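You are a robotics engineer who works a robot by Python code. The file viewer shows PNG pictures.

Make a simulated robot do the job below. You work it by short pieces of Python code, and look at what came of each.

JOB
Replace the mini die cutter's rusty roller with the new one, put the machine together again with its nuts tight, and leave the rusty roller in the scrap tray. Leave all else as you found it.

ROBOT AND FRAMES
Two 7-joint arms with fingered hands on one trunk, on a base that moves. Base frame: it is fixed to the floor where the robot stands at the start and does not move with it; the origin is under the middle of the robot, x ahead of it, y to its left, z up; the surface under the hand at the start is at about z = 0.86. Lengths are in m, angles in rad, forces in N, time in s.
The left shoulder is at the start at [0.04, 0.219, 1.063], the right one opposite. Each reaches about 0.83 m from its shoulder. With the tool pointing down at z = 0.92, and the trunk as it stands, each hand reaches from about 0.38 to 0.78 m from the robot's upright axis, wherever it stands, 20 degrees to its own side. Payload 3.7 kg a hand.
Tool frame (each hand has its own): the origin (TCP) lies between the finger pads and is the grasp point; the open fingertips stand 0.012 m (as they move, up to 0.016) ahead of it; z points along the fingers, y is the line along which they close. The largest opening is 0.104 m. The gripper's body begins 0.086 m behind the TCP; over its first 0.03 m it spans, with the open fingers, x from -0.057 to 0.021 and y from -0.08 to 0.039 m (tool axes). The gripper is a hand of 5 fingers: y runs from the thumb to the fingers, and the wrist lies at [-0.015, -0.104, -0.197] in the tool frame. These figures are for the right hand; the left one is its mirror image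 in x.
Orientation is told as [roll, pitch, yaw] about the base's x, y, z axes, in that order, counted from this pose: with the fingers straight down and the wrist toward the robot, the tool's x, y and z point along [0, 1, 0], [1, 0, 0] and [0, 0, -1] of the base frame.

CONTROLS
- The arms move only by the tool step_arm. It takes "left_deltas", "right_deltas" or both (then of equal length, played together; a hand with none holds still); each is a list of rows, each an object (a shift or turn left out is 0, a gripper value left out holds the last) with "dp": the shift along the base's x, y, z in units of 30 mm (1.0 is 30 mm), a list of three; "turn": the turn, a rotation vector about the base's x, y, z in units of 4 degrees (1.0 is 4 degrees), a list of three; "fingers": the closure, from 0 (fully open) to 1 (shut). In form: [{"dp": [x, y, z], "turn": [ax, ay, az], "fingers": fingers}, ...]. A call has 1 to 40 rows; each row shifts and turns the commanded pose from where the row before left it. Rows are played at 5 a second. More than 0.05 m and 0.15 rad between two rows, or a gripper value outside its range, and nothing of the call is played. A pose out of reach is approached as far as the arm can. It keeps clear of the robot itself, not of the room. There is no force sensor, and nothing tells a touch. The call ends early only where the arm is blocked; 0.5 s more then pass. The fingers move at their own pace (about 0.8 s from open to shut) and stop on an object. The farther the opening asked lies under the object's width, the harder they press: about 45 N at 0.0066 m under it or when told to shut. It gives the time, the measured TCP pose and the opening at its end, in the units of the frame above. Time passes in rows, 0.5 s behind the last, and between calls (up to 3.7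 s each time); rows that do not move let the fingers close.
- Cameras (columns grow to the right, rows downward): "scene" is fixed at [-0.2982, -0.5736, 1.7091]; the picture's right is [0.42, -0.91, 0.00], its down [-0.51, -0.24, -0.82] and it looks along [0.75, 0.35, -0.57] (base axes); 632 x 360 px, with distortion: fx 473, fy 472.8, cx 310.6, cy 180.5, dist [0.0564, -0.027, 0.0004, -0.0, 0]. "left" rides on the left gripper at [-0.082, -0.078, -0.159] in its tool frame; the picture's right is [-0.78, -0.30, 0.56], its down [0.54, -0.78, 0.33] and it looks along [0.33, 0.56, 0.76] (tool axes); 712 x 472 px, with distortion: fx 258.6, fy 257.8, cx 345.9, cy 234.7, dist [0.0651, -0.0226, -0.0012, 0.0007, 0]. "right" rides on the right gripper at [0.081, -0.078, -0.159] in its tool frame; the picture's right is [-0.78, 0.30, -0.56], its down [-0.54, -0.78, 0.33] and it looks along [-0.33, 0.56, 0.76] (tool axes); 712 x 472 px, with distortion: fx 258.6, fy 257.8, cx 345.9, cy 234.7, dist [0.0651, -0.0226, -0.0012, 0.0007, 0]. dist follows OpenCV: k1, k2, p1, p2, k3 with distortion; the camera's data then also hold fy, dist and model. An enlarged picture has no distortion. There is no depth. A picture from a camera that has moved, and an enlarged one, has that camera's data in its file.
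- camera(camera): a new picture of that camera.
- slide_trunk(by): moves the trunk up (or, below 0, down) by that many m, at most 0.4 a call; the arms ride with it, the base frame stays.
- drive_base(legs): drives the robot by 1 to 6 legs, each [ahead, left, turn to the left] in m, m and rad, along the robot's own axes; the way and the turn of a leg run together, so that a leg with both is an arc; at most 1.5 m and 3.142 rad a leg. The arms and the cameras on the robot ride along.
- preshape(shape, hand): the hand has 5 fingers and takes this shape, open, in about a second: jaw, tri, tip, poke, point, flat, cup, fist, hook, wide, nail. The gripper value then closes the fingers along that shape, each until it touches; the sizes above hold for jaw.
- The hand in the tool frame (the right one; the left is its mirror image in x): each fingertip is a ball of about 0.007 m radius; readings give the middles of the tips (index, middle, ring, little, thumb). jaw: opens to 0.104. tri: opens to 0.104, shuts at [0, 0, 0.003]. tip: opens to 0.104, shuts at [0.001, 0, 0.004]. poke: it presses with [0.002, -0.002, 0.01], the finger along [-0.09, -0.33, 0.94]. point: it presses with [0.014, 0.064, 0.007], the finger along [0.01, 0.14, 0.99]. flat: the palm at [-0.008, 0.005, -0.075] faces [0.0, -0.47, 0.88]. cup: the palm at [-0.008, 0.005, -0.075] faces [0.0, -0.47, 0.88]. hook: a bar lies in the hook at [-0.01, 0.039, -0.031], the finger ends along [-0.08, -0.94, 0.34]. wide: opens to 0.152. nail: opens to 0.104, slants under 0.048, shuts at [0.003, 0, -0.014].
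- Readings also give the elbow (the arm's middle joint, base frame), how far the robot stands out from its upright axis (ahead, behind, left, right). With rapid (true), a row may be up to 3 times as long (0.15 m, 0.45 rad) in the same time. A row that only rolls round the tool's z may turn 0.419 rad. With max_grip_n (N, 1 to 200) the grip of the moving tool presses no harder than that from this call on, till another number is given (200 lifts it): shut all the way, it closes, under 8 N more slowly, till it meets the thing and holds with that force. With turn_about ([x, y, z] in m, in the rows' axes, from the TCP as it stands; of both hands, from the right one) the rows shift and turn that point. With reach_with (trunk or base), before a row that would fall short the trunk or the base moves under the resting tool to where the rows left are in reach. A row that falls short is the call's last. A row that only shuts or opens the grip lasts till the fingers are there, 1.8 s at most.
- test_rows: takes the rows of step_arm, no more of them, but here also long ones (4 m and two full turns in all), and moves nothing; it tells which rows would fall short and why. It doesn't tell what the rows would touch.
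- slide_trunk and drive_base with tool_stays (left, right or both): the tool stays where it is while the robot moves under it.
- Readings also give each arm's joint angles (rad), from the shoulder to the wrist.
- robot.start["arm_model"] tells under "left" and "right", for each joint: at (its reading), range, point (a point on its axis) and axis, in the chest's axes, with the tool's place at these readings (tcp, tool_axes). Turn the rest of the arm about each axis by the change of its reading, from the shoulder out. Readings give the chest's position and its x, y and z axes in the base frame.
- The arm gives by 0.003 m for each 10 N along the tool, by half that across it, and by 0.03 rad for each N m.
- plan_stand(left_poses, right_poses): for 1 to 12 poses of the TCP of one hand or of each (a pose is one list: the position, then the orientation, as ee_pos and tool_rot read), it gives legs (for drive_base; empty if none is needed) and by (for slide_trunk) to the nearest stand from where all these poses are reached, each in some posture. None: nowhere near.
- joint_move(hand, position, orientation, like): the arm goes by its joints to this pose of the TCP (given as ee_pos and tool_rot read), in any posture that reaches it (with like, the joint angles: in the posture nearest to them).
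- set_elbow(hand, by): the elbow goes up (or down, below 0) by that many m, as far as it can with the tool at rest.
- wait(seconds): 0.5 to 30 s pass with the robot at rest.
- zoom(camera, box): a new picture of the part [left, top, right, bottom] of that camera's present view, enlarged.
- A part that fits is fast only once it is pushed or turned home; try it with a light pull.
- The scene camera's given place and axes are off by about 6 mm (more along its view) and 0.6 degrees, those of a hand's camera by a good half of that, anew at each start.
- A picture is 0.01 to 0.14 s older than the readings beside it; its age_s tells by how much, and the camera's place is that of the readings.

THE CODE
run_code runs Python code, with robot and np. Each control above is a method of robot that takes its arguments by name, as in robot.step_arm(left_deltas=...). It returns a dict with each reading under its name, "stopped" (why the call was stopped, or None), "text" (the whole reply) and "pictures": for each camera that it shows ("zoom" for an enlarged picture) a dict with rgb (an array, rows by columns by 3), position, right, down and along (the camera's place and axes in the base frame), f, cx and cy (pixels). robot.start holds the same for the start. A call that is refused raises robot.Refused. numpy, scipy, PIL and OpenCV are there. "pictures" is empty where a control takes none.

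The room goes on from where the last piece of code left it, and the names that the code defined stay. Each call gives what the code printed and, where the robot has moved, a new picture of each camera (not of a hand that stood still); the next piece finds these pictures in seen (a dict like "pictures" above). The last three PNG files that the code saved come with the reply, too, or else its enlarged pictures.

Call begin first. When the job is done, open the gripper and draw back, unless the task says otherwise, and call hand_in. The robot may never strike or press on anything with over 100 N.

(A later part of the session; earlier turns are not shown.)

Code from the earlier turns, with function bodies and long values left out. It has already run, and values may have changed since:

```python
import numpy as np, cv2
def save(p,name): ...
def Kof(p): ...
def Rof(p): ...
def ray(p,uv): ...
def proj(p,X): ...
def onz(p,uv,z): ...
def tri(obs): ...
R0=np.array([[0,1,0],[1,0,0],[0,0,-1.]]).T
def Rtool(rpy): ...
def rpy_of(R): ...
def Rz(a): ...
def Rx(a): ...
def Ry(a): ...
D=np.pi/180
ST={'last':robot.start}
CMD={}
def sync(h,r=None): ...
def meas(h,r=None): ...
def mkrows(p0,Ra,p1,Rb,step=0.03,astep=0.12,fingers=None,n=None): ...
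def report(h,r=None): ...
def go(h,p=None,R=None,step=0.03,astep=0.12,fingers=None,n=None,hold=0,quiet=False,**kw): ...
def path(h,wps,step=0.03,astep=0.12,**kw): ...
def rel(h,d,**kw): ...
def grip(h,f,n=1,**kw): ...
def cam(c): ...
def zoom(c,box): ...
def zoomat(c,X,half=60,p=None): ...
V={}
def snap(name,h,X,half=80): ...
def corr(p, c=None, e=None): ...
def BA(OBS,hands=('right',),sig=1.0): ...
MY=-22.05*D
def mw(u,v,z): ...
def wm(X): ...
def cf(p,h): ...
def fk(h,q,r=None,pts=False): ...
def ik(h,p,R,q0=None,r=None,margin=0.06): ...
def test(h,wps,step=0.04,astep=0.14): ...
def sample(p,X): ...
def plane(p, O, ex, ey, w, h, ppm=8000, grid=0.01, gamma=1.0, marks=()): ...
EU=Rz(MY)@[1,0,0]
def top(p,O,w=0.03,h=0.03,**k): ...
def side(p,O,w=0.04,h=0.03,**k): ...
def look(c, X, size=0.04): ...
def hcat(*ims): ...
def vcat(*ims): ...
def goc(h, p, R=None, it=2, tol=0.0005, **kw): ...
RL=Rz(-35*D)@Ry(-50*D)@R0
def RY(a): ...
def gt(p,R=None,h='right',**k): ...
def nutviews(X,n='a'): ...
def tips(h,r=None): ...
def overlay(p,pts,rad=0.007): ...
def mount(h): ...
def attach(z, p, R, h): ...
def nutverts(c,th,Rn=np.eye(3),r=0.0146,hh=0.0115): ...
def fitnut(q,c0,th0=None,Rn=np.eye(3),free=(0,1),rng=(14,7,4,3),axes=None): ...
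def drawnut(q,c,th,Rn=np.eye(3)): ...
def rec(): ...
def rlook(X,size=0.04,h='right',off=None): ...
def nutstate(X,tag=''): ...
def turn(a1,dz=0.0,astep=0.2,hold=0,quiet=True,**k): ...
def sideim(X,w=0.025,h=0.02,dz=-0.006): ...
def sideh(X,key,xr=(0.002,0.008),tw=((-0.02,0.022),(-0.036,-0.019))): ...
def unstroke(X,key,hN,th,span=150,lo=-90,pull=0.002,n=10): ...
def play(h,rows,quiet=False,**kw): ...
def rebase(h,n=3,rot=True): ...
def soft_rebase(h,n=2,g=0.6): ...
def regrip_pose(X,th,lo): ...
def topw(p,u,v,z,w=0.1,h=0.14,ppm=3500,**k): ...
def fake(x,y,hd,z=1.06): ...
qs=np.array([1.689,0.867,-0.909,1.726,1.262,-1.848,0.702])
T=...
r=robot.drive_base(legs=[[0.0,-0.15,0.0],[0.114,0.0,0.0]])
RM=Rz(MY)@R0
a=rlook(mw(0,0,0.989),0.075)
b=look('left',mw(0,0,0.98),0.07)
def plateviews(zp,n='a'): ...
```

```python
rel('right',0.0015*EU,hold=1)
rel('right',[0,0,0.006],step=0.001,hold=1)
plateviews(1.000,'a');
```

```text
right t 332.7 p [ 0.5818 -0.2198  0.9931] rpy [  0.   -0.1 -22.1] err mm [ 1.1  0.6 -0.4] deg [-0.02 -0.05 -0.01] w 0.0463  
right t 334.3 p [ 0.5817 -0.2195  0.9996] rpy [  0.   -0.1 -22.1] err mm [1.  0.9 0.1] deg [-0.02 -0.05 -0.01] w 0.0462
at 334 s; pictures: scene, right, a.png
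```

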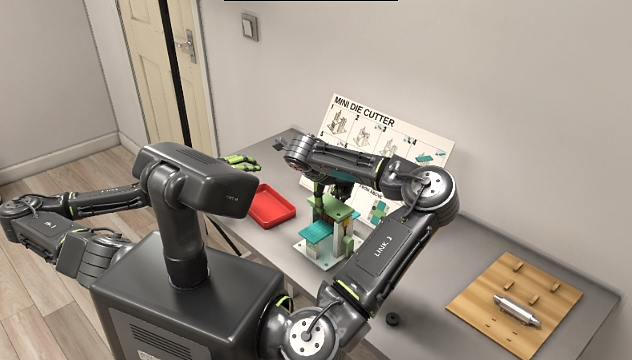

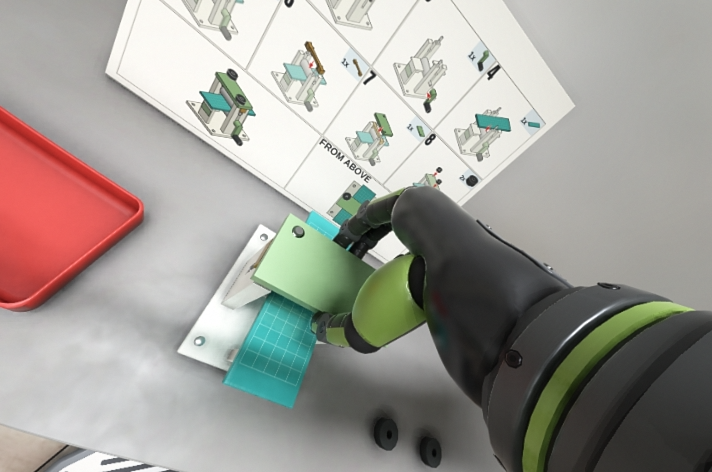

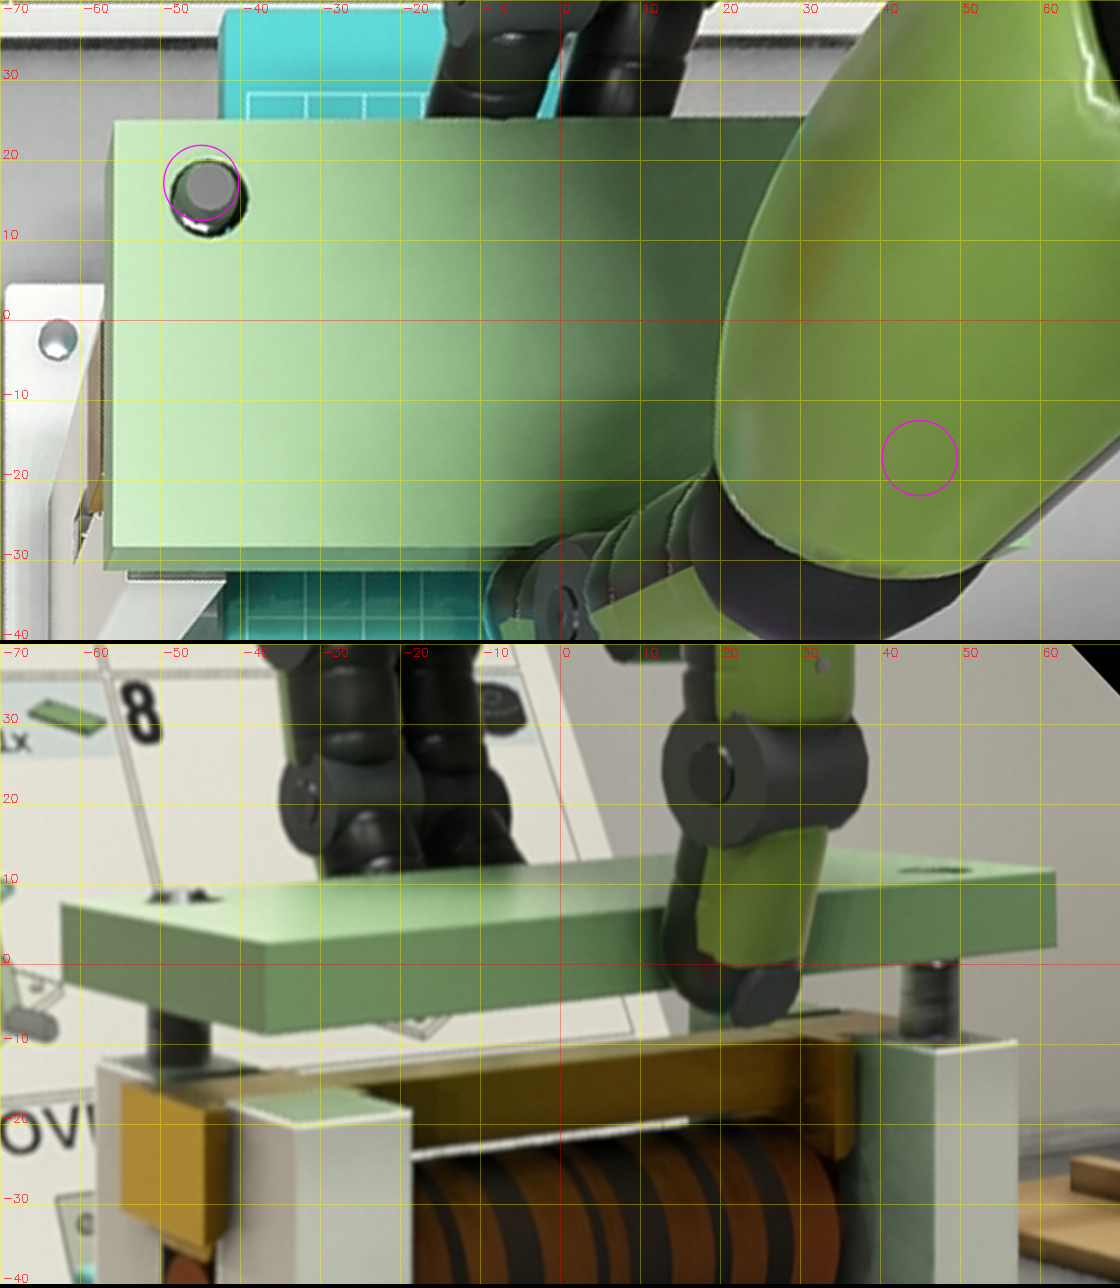

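```python
rel('right',0.0005*EU+[0,0,0.014],step=0.0015,hold=1)
plateviews(1.014,'a');
rel('right',[0,0,0.02],step=0.007)
path('right',[(mw(0.0,-0.30,1.03),RM),(mw(0.10,-0.4235,1.0),RM),(mw(0.195,-0.4235,0.95),RM)],step=0.02)
go('right',None,None,hold=2)
a=rlook(mw(0.22,-0.42,0.88),0.11); V['b3']=a; save(a,'b.png')
```

```text
right t 336.7 p [ 0.5818 -0.2198  1.0128] rpy [  0.   -0.1 -22.1] err mm [ 0.6  0.8 -0.7] deg [-0.02 -0.05 -0.01] w 0.0462  
right t 337.5 p [ 0.5823 -0.2198  1.0323] rpy [  0.   -0.1 -22.1] err mm [ 1.1  0.8 -1.2] deg [-0.02 -0.05 -0.01] w 0.0463  
right t 344.7 p [ 0.5999 -0.6841  0.9505] rpy [ -0.2   0.3 -22.1] err mm [-1.7  1.1  0.5] deg [-0.03  0.38 -0.07] w 0.0466  
right t 345.3 p [ 0.5998 -0.6843  0.9506] rpy [ -0.2   0.3 -22.1] err mm [-1.8  0.9  0.6] deg [-0.03  0.38 -0.07] w 0.0466
at 345 s; pictures: scene, right, a.png, b.png
```

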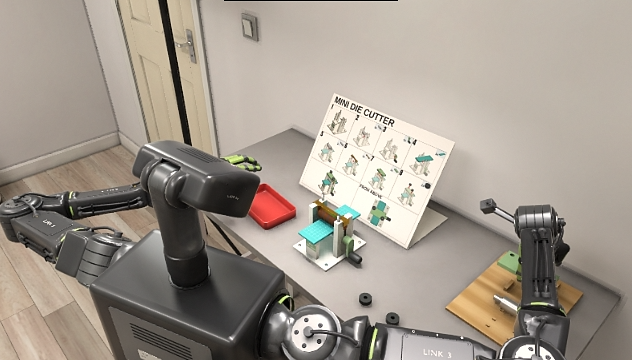

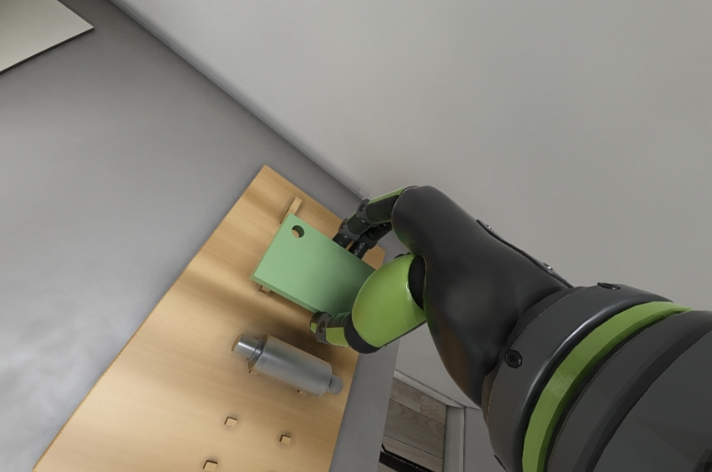

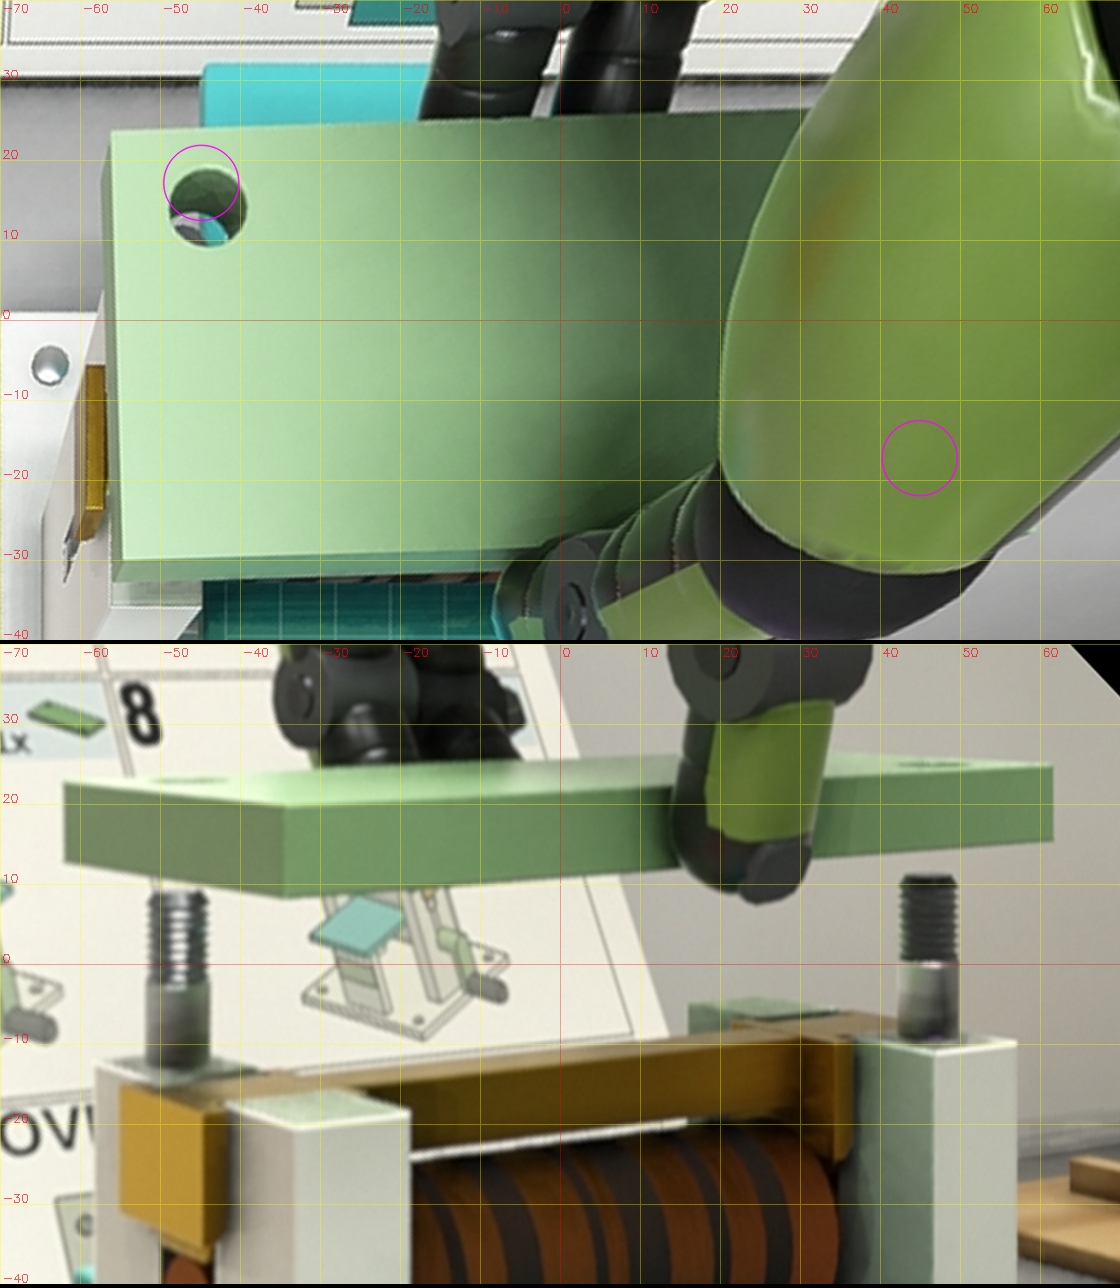

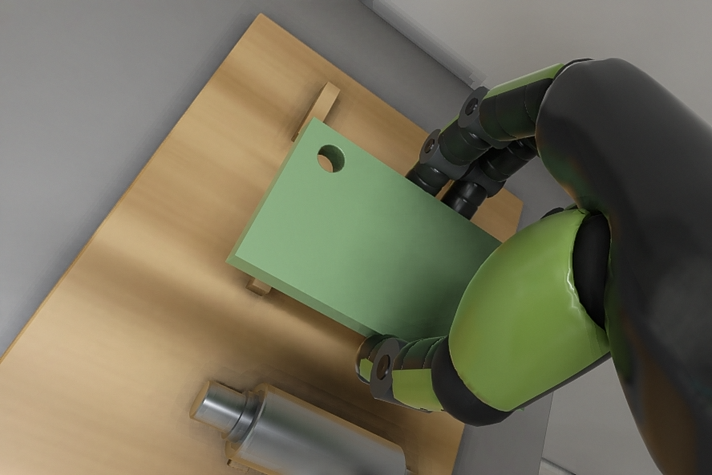

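```python
for o in ([(V['b3'],(329,82)),(V['b2'],(366,55)),(V['b1'],(266,24))],[(V['b3'],(340,91)),(V['b2'],(377,63)),(V['b1'],(280,28))],[(V['b3'],(262,13)),(V['b2'],(312,1))]):
    X,e=tri(o); print(wm(X),np.round(e*1000,2))
print(test('right',[(mw(0.269,-0.4235,0.93),RM),(mw(0.269,-0.4235,0.88),RM)]))
go('right',mw(0.269,-0.4235,0.93),RM,step=0.02,hold=1)
go('right',mw(0.269,-0.4235,0.905),RM,step=0.01,hold=1)
go('right',mw(0.269,-0.4235,0.897),RM,step=0.01,hold=1)
a=rlook(mw(0.26,-0.41,0.885),0.07); V['b4']=a; save(a,'a.png')
s=look('scene',mw(0.267,-0.41,0.885),0.06); save(s,'b.png')
```

```text
[ 0.2939 -0.376   0.8712] [0.92 0.92 0.17]
[ 0.2926 -0.3836  0.8728] [0.35 0.39 0.5 ]
[ 0.3153 -0.3299  0.859 ] [0.55 0.55]
every row is in reach
right fingertips at the last pose, as now bent (base frame): [[0.701, -0.715, 0.877], [0.695, -0.731, 0.877], [0.657, -0.734, 0.946], [0.651, -0.745, 0.952], [0.638, -0.7, 0.878]]
right t 346.7 p [ 0.6682 -0.7132  0.9306] rpy [ -0.2   0.3 -22.1] err mm [-2.  -0.2  0.6] deg [-0.03  0.38 -0.07] w 0.0466  
right t 347.8 p [ 0.6695 -0.7126  0.9065] rpy [ -0.2   0.3 -22.1] err mm [-0.7  0.4  1.5] deg [-0.03  0.38 -0.07] w 0.0466  
right t 348.5 p [ 0.6698 -0.7117  0.8989] rpy [ -0.2   0.3 -22.1] err mm [-0.4  1.3  1.9] deg [-0.03  0.38 -0.07] w 0.0466
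at 349 s; pictures: scene, right, a.png, b.png
```

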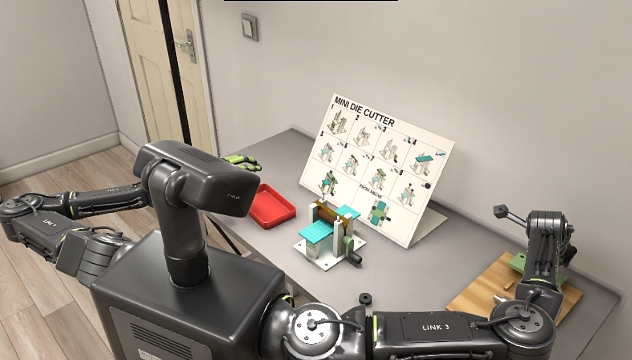

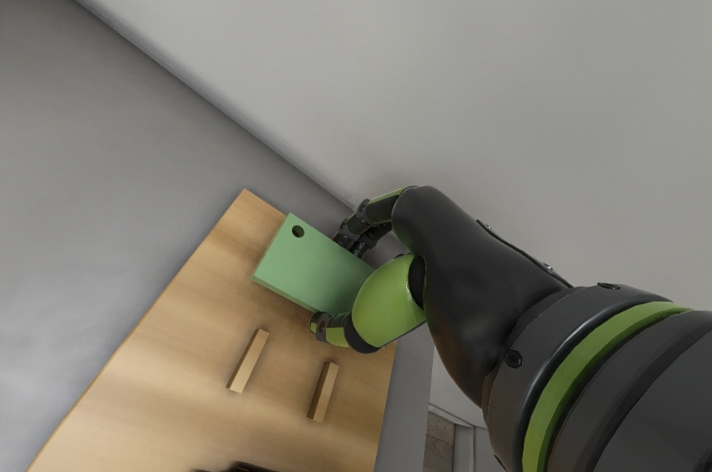

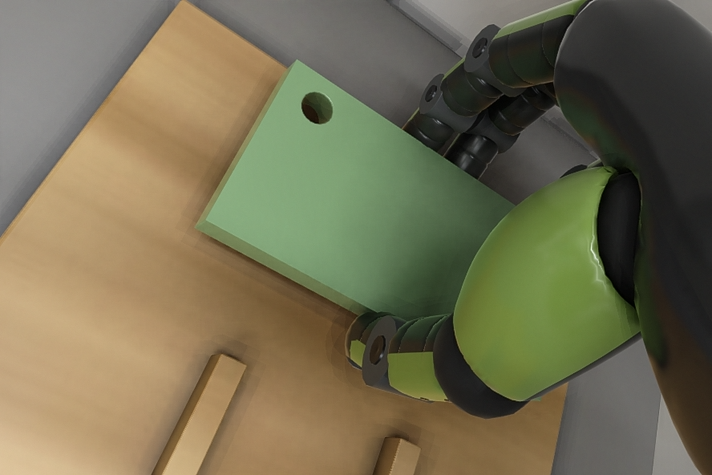

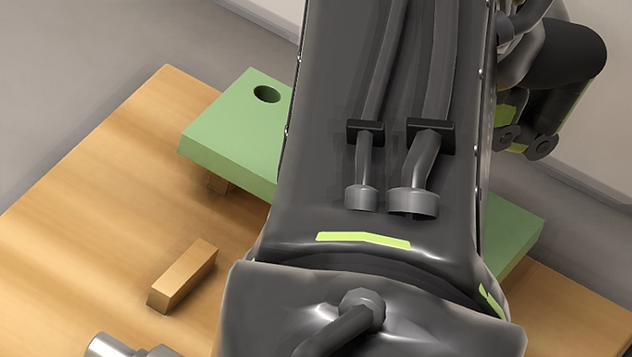

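```python
for o in ([(V['b4'],(219,353)),(V['b2'],(338,138)),(V['b1'],(292,141))],[(V['b4'],(246,366)),(V['b2'],(350,147)),(V['b1'],(306,144))],[(V['b4'],(419,447)),(V['b2'],(431,211)),(V['b1'],(402,170))],[(V['b4'],(184,0)),(V['b2'],(312,1)),(V['b3'],(262,13))]):
    X,e=tri(o); print(wm(X),np.round(e*1000,2))
full=cam('right'); q=attach(full,CMD['right'][0],CMD['right'][1],'right')
save(hcat(topw(q,0.23,-0.4235,0.876,w=0.08,h=0.08,ppm=4000),topw(V['b2'],0.23,-0.4235,0.876,w=0.08,h=0.08,ppm=4000)),'a.png')
```

```text
[ 0.2174 -0.3899  0.8741] [0.81 0.37 0.47]
[ 0.2174 -0.3979  0.8744] [0.94 0.31 0.79]
[ 0.2172 -0.4579  0.8736] [0.81 0.55 0.58]
[ 0.3119 -0.3305  0.862 ] [0.77 0.78 0.94]
at 349 s; pictures: a.png
```

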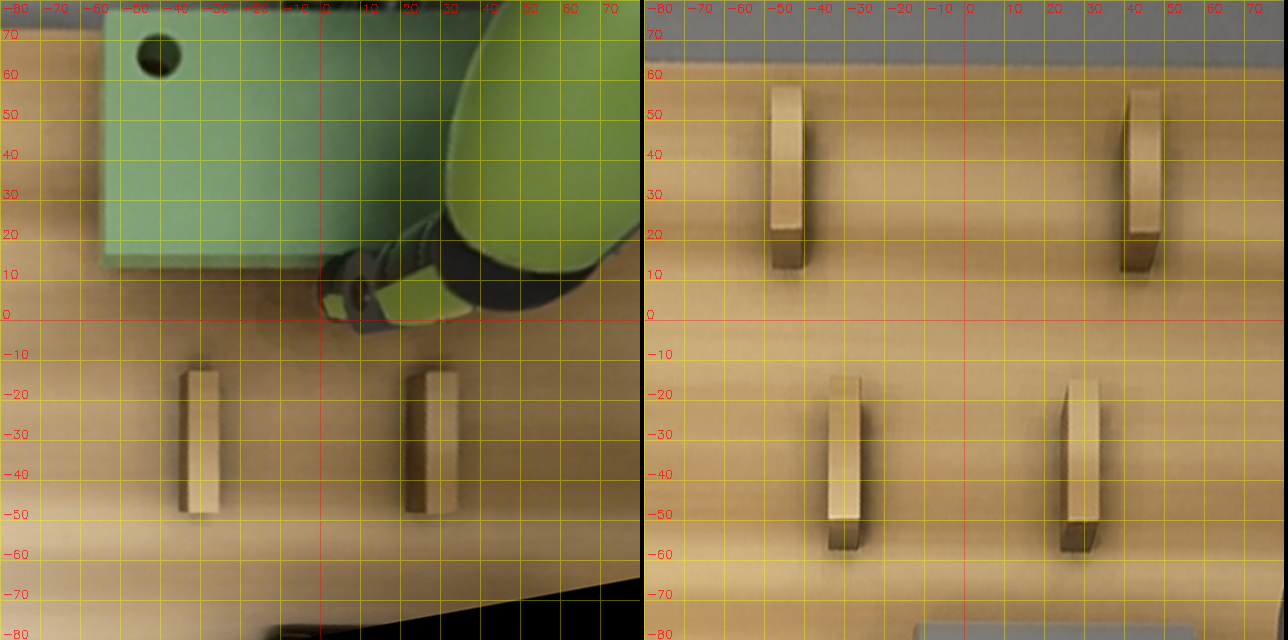

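```python
rebase('right',4,rot=False)
go('right',mw(0.274,-0.424,0.892),RM,step=0.004,hold=1)
def ptrack(z):
    # where a fixed thing shows in the picture tells how far the hand really sank
    q=cam('right'); return q['rgb']
prev=None
for z in (0.889,0.887,0.8855,0.884,0.8825):
    go('right',mw(0.274,-0.424,z),RM,hold=1)
    zz=zoom('right',[210,320,360,420]); g=cv2.cvtColor(zz['rgb'],cv2.COLOR_RGB2GRAY).astype(np.float32)[100:,:330]
    if prev is not None: print('shift px',np.round(cv2.phaseCorrelate(prev,g,cv2.createHanningWindow(g.shape[::-1],cv2.CV_32F))[0],2))
    prev=g
a=rlook(mw(0.26,-0.41,0.885),0.07); save(a,'a.png')
s=look('scene',mw(0.267,-0.41,0.885),0.06); save(s,'b.png')
```

```text
rebase [-1.3  0.6  1.1] [0. 0. 0.] sd [0.7 0.6 0.6]
right t 349.6 p [ 0.6763 -0.7149  0.8925] rpy [ -0.2   0.3 -22.1] err mm [1.6 0.5 0.5] deg [-0.03  0.38 -0.07] w 0.0466  
right t 350.0 p [ 0.6756 -0.7158  0.8888] rpy [ -0.2   0.3 -22.1] err mm [ 0.9 -0.4 -0.2] deg [-0.03  0.38 -0.07] w 0.0466  
right t 350.7 p [ 0.677  -0.7173  0.8875] rpy [ -0.2   0.3 -22.1] err mm [ 2.3 -1.9  0.5] deg [-0.03  0.38 -0.07] w 0.0466  
shift px [5.32 5.54]
right t 352.1 p [ 0.6747 -0.7148  0.8872] rpy [ -0.2   0.3 -22.1] err mm [0.  0.6 1.7] deg [-0.05  0.33 -0.07] w 0.0459  
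shift px [ 3.87 -0.63]
right t 352.5 p [ 0.6748 -0.7147  0.8871] rpy [ -0.2   0.3 -22.2] err mm [0.1 0.7 3.1] deg [-0.05  0.33 -0.18] w 0.0468  
shift px [ 1.61 -0.29]
right t 353.1 p [ 0.6766 -0.7147  0.8856] rpy [ -0.1  -0.2 -22.3] err mm [1.9 0.7 3.1] deg [-0.17 -0.12 -0.3 ] w 0.0465  
shift px [2.01 1.66]
at 353 s; pictures: scene, right, a.png, b.png
```

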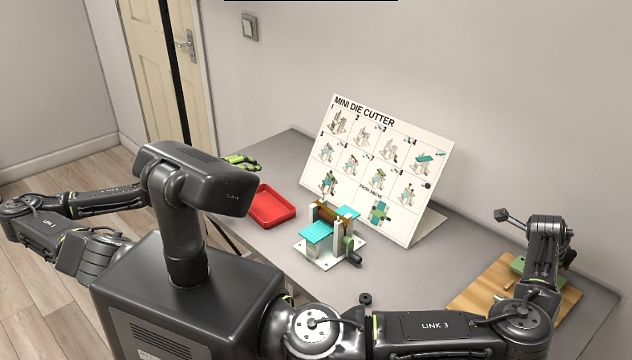

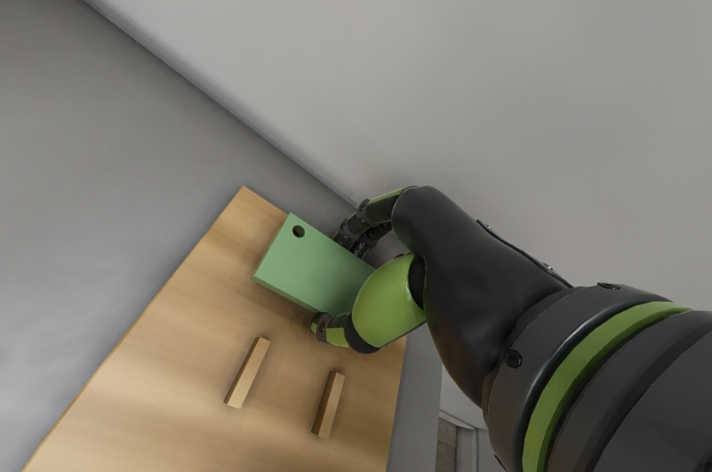

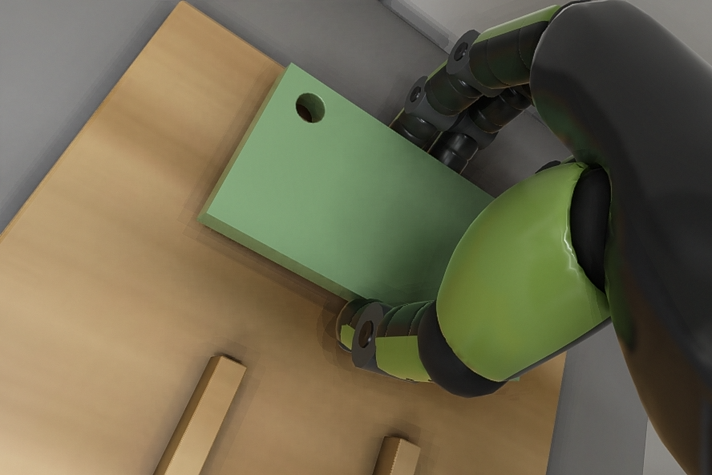

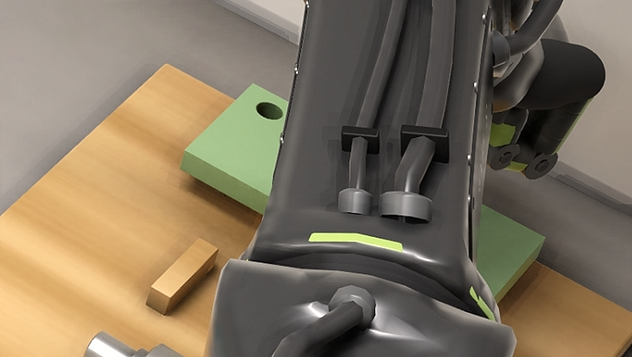

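```python
go('right',mw(0.274,-0.424,0.8855),RM,hold=1)
grip('right',0.3,2); rel('right',[0,0,0.03],step=0.008,hold=1)
a=rlook(mw(0.272,-0.41,0.886),0.08); V['plate_parked']=a; i1=topw(a,0.272,-0.424,0.886,w=0.07,h=0.04,ppm=7000)
path('right',[(mw(0.20,-0.4235,0.97),RM),(mw(0.05,-0.33,1.04),RM),(mw(0.0,-0.09,1.05),RM)],step=0.03)
go('right',mw(0.03,-0.07,1.04),RM,hold=1,fingers=0.5); go('right',mw(0.05,-0.07,1.04),RM,hold=1); rebase('right',3)
a=rlook(mw(0,0,0.979),0.07); V['y1']=a
save(vcat(i1,topw(a,0,0,0.979,w=0.07,h=0.04,ppm=9000,grid=0.005)),'a.png'); save(a,'b.png')
```

```text
right t 353.7 p [ 0.6766 -0.7146  0.886 ] rpy [ -0.2   0.2 -22.1] err mm [1.9 0.8 0.5] deg [-0.07  0.28 -0.07] w 0.0466  
right t 355.2 p [ 0.6762 -0.7149  0.8856] rpy [ -0.2   0.2 -22.1] err mm [1.5 0.5 0.1] deg [-0.07  0.28 -0.07] w 0.0736  
right t 356.4 p [ 0.6752 -0.7154  0.9143] rpy [ -0.2   0.2 -22.1] err mm [ 0.5 -0.  -1.2] deg [-0.07  0.28 -0.07] w 0.0736  
right t 361.6 p [ 0.5468 -0.3029  1.0503] rpy [ -0.3   0.2 -22.1] err mm [0.7 0.  0.3] deg [-0.18  0.32 -0.07] w 0.0736  
right t 362.7 p [ 0.583  -0.2952  1.0396] rpy [ -0.1  -0.1 -22.1] err mm [ 1.6  0.4 -0.4] deg [-0.13 -0.01 -0.07] w 0.0496  
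right t 363.5 p [ 0.6004 -0.3042  1.038 ] rpy [ -0.1   0.1 -22.1] err mm [ 0.4 -1.  -2. ] deg [-0.08  0.1  -0.07] w 0.0512  
rebase [ 0.9 -0.2 -0.7] [-0.13  0.14 -0.07] sd [0.5 0.6 1. ]
at 364 s; pictures: scene, right, a.png, b.png
```

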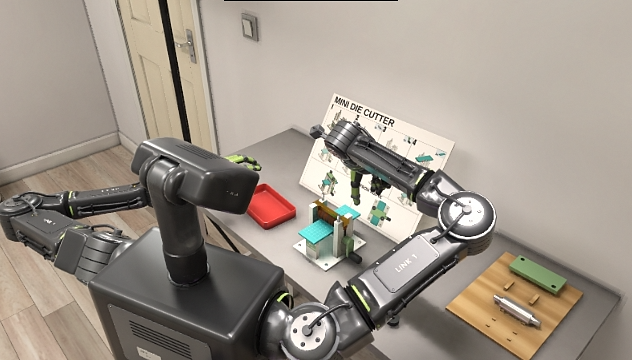

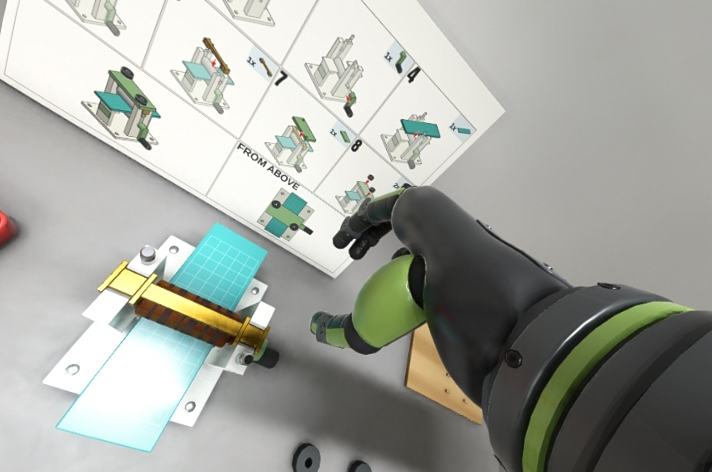

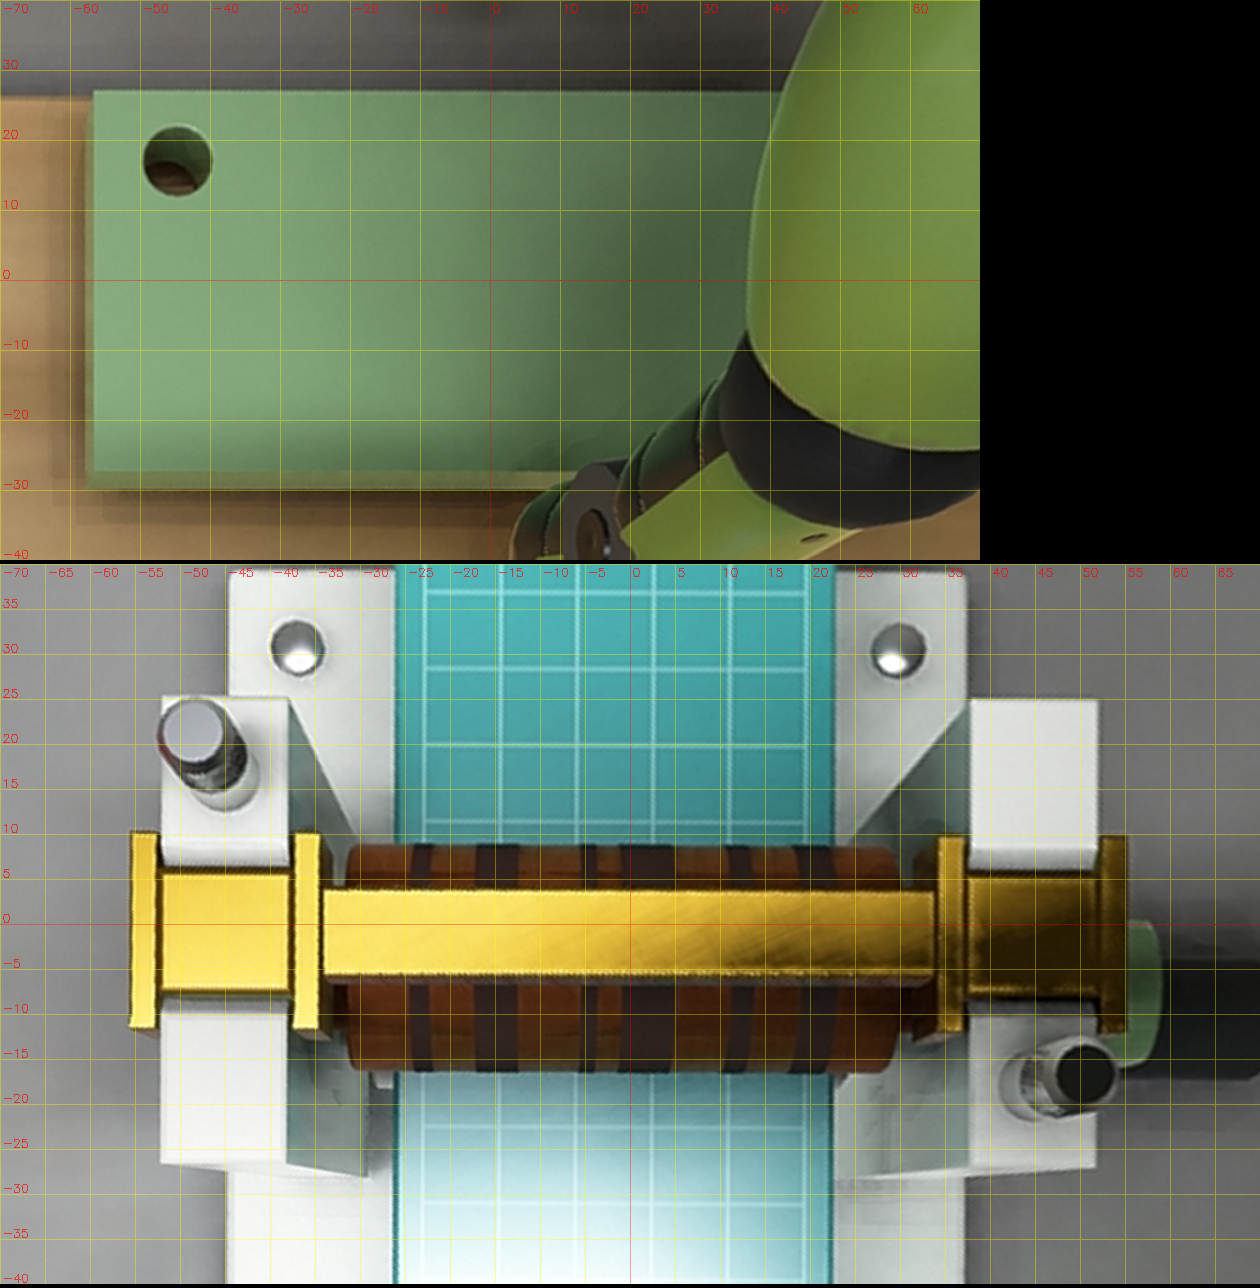

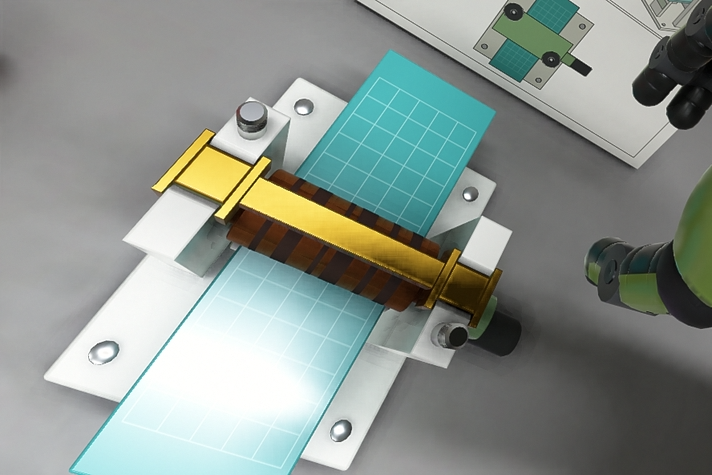

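```python
go('right',mw(0.001,0.0,1.02),RM,fingers=0.68,hold=1)
go('right',mw(0.001,0.0,0.995),RM,step=0.01,hold=1)
go('right',mw(0.001,0.0,0.9785),RM,step=0.005,hold=1)
def mviews(zp,n='a',zs=0.975,w=0.065):
    a=rlook(mw(0,0.015,zp),0.06); b=look('left',mw(0,0,zs),0.065)
    save(vcat(topw(a,0,0,zp,w=w,h=0.032,ppm=9000,grid=0.005),side(b,mw(0,0,zs),w,0.04,ppm=9000)),n+'.png'); return a,b
V['yg0'],_=mviews(0.979)
```

```text
right t 364.8 p [ 0.58   -0.2192  1.0207] rpy [ -0.1  -0.1 -22.2] err mm [-0.8  0.7  0.7] deg [-0.13 -0.01 -0.12] w 0.0319  
right t 366.1 p [ 0.5811 -0.2201  0.9955] rpy [ -0.1  -0.1 -22.1] err mm [ 0.3 -0.2  0.5] deg [-0.13 -0.01 -0.07] w 0.0336  
right t 367.5 p [ 0.5818 -0.2188  0.9805] rpy [ -0.1  -0.1 -22.1] err mm [1.  1.1 2. ] deg [-0.13 -0.01 -0.07] w 0.0336
at 368 s; pictures: scene, right, a.png
```

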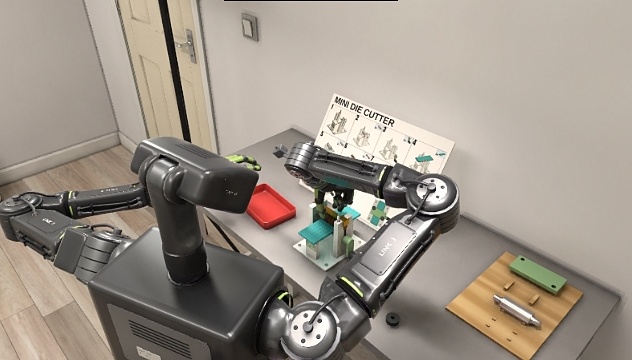

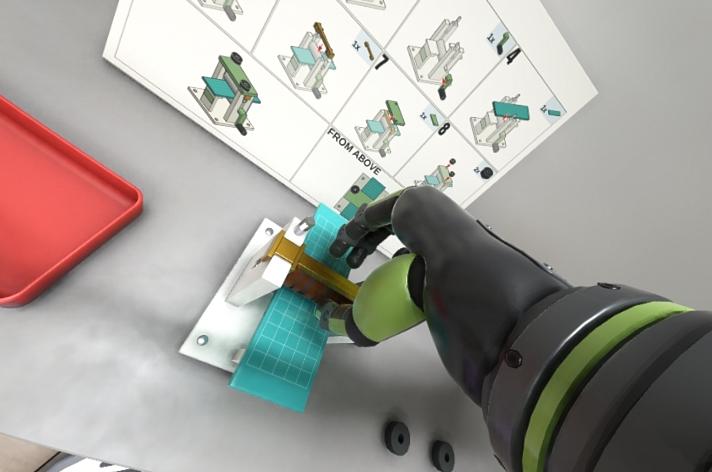

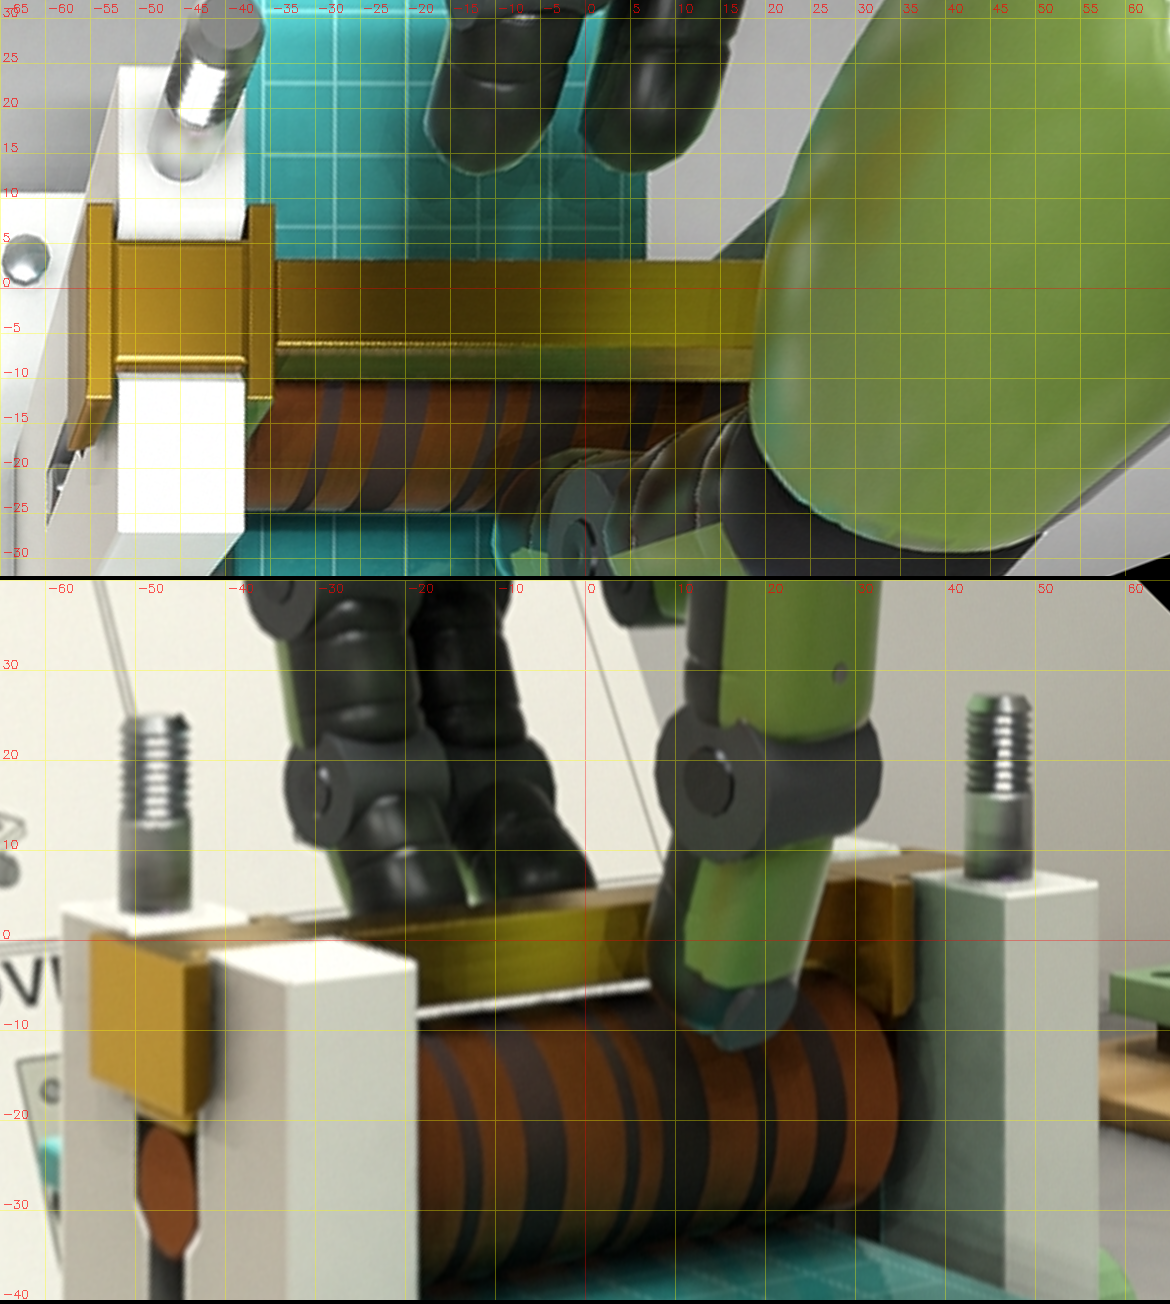

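```python
go('right',mw(0.0005,0.0,0.978),RM,hold=1)
grip('right',1.0,1,max_grip_n=12); print(ST['last']['right_fingertips'])
V['yg'],_=mviews(0.979,'a'); YOKE_GRIP=[CMD['right'][0].copy(),CMD['right'][1].copy()]
rel('right',[0,0,0.006],step=0.001,hold=1)
mviews(0.985,'b');
```

```text
right t 368.3 p [ 0.5799 -0.2198  0.9781] rpy [ -0.1  -0.1 -22.1] err mm [-0.5 -0.1  0.1] deg [-0.13 -0.01 -0.07] w 0.0336  
right t 370.0 p [ 0.5802 -0.2201  0.9782] rpy [ -0.1  -0.1 -22.1] err mm [-0.2 -0.4  0.2] deg [-0.13 -0.01 -0.07] w 0.0045  
[[0.0088, 0.0092, 0.0048], [-0.0088, 0.01, 0.0036], [-0.0249, -0.0067, -0.0561], [-0.0366, -0.0081, -0.0624], [0.0007, -0.0122, 0.0031]]
right t 371.9 p [ 0.5805 -0.22    0.9846] rpy [ -0.1  -0.1 -22.2] err mm [ 0.1 -0.3  0.6] deg [-0.13 -0.01 -0.12] w 0.0031
at 372 s; pictures: scene, right, a.png, b.png
```

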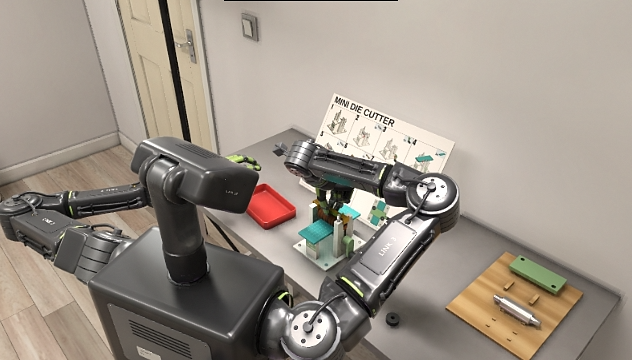

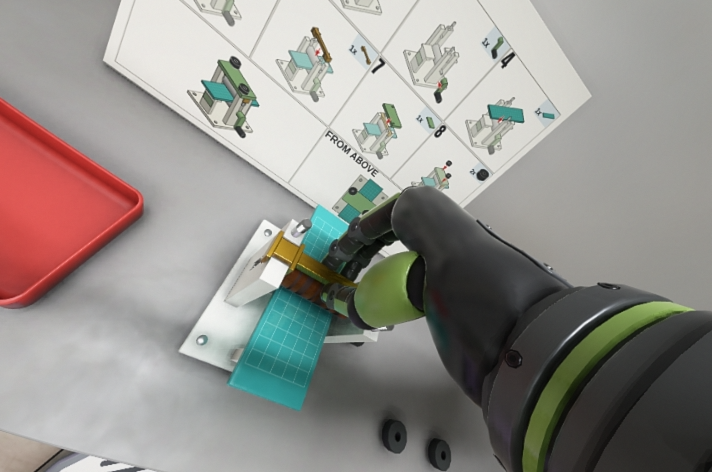

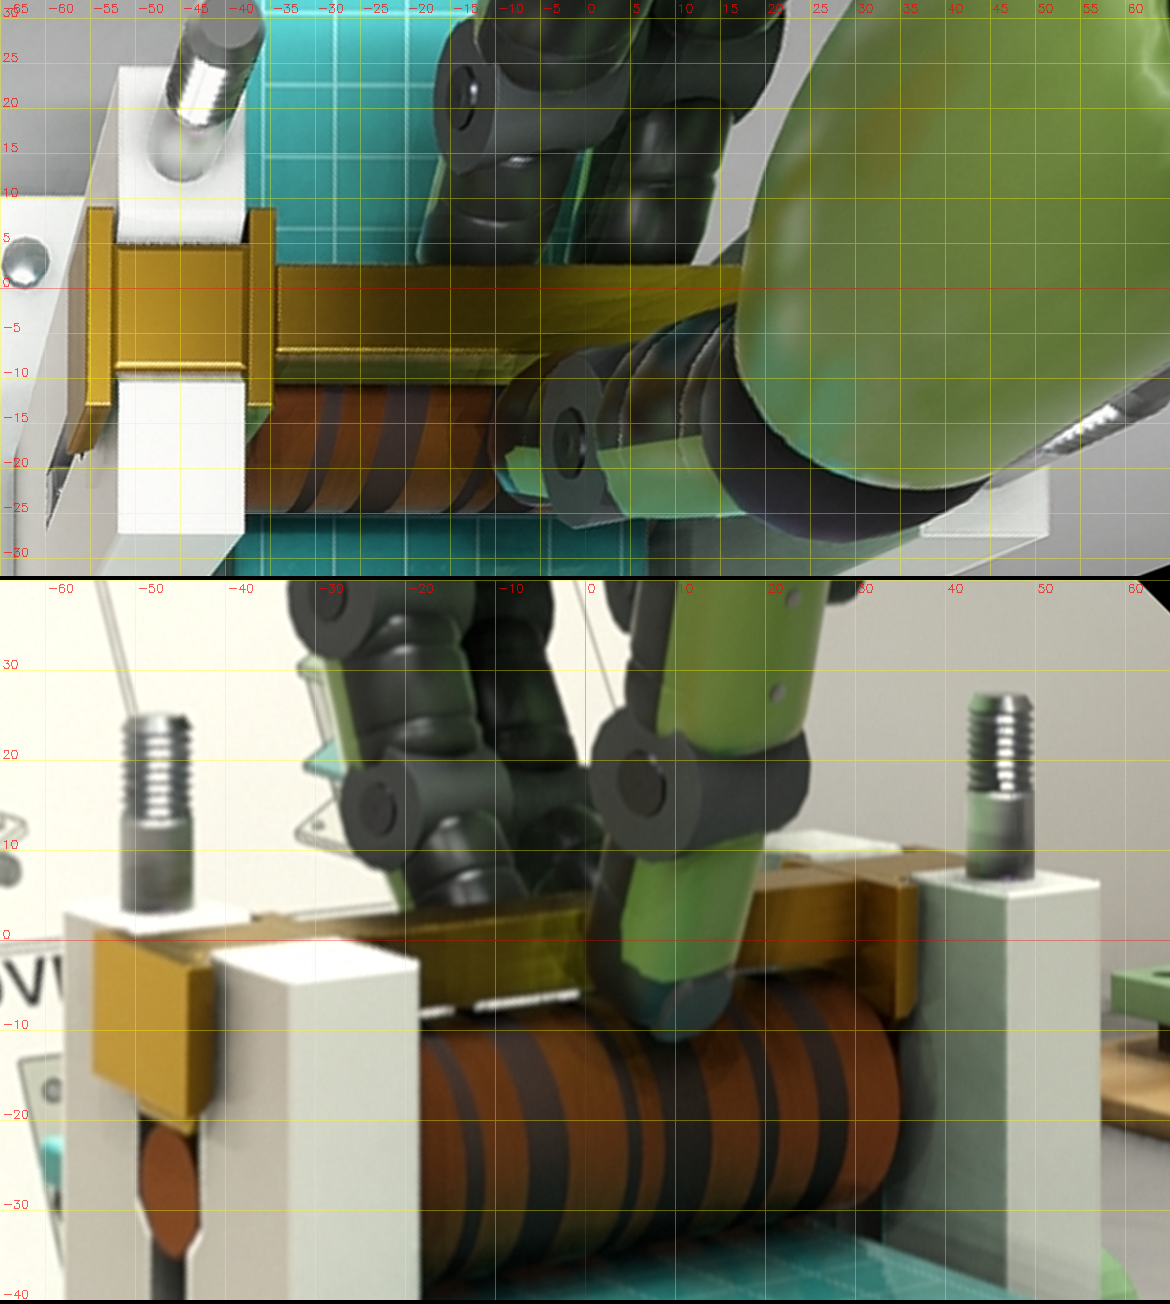

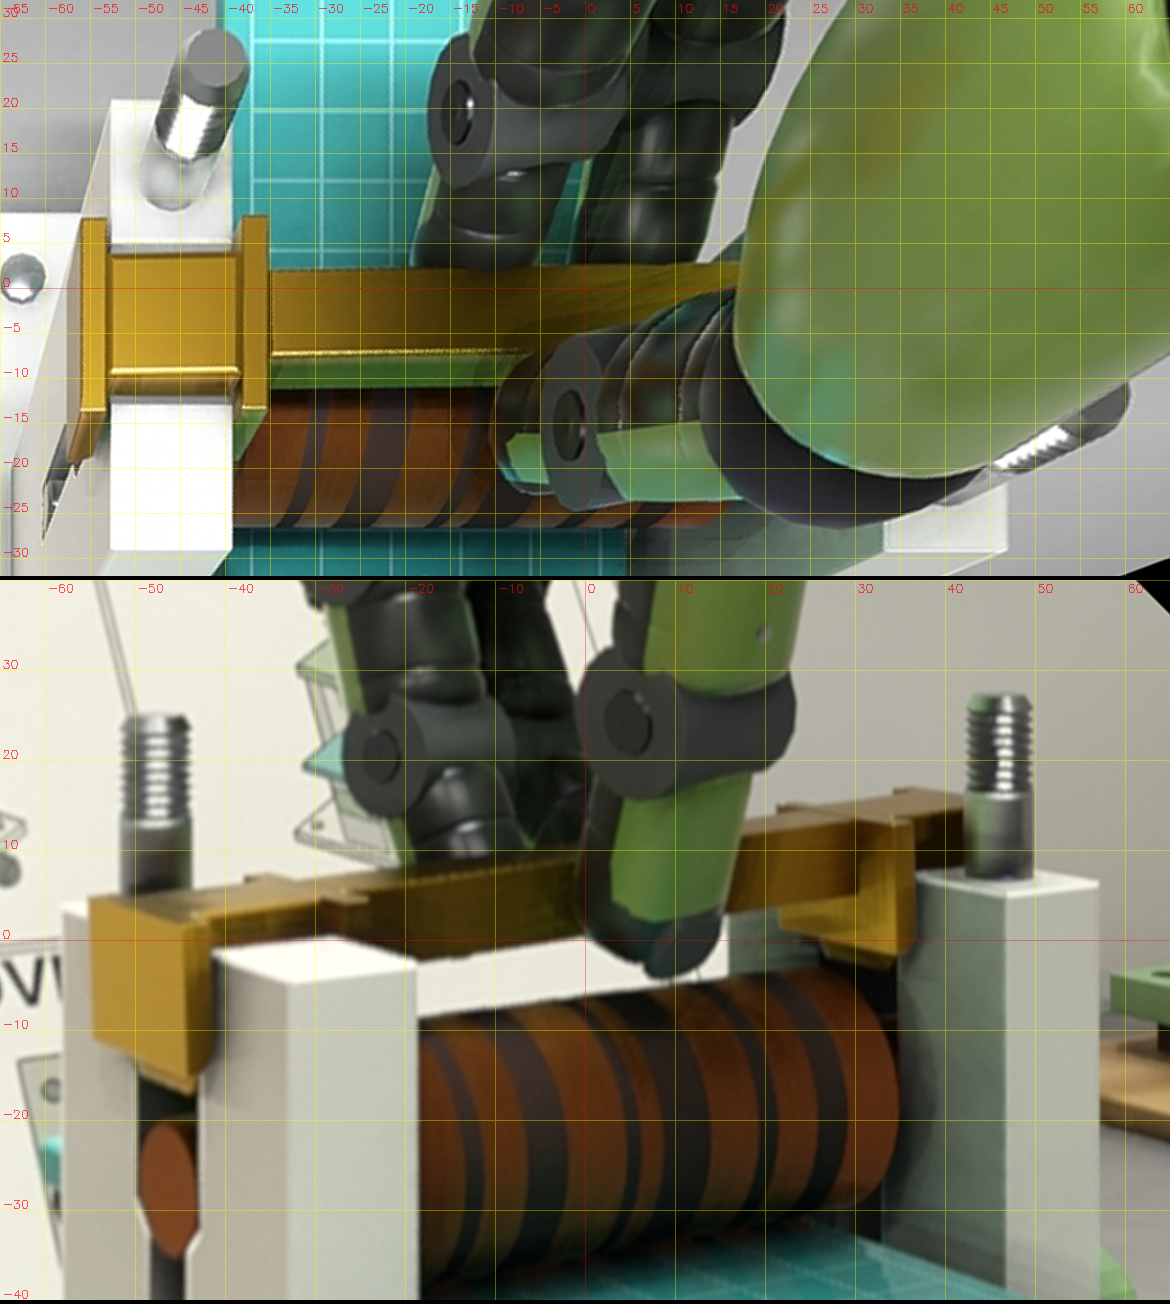

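```python
go('right',None,Rz(-1.2*D)@RM,hold=1)
rel('right',[0,0,0.008],step=0.001,hold=1)
mviews(0.993,'a',zs=0.985);
rel('right',[0,0,0.012],step=0.001,hold=1)
mviews(1.005,'b',zs=0.99);
```

```text
right t 372.4 p [ 0.5807 -0.2196  0.9842] rpy [ -0.1   0.  -23.4] err mm [0.3 0.1 0.2] deg [-0.05  0.02 -0.13] w 0.003  
right t 374.3 p [ 0.5814 -0.217   0.9921] rpy [ -0.1   0.  -23.4] err mm [1.  2.7 0.1] deg [-0.05  0.02 -0.13] w 0.0037  
right t 377.2 p [ 0.581  -0.2193  1.0053] rpy [ -0.1   0.  -23.2] err mm [0.6 0.4 1.3] deg [-0.11  0.05  0.05] w 0.0033
at 377 s; pictures: scene, right, a.png, b.png
```

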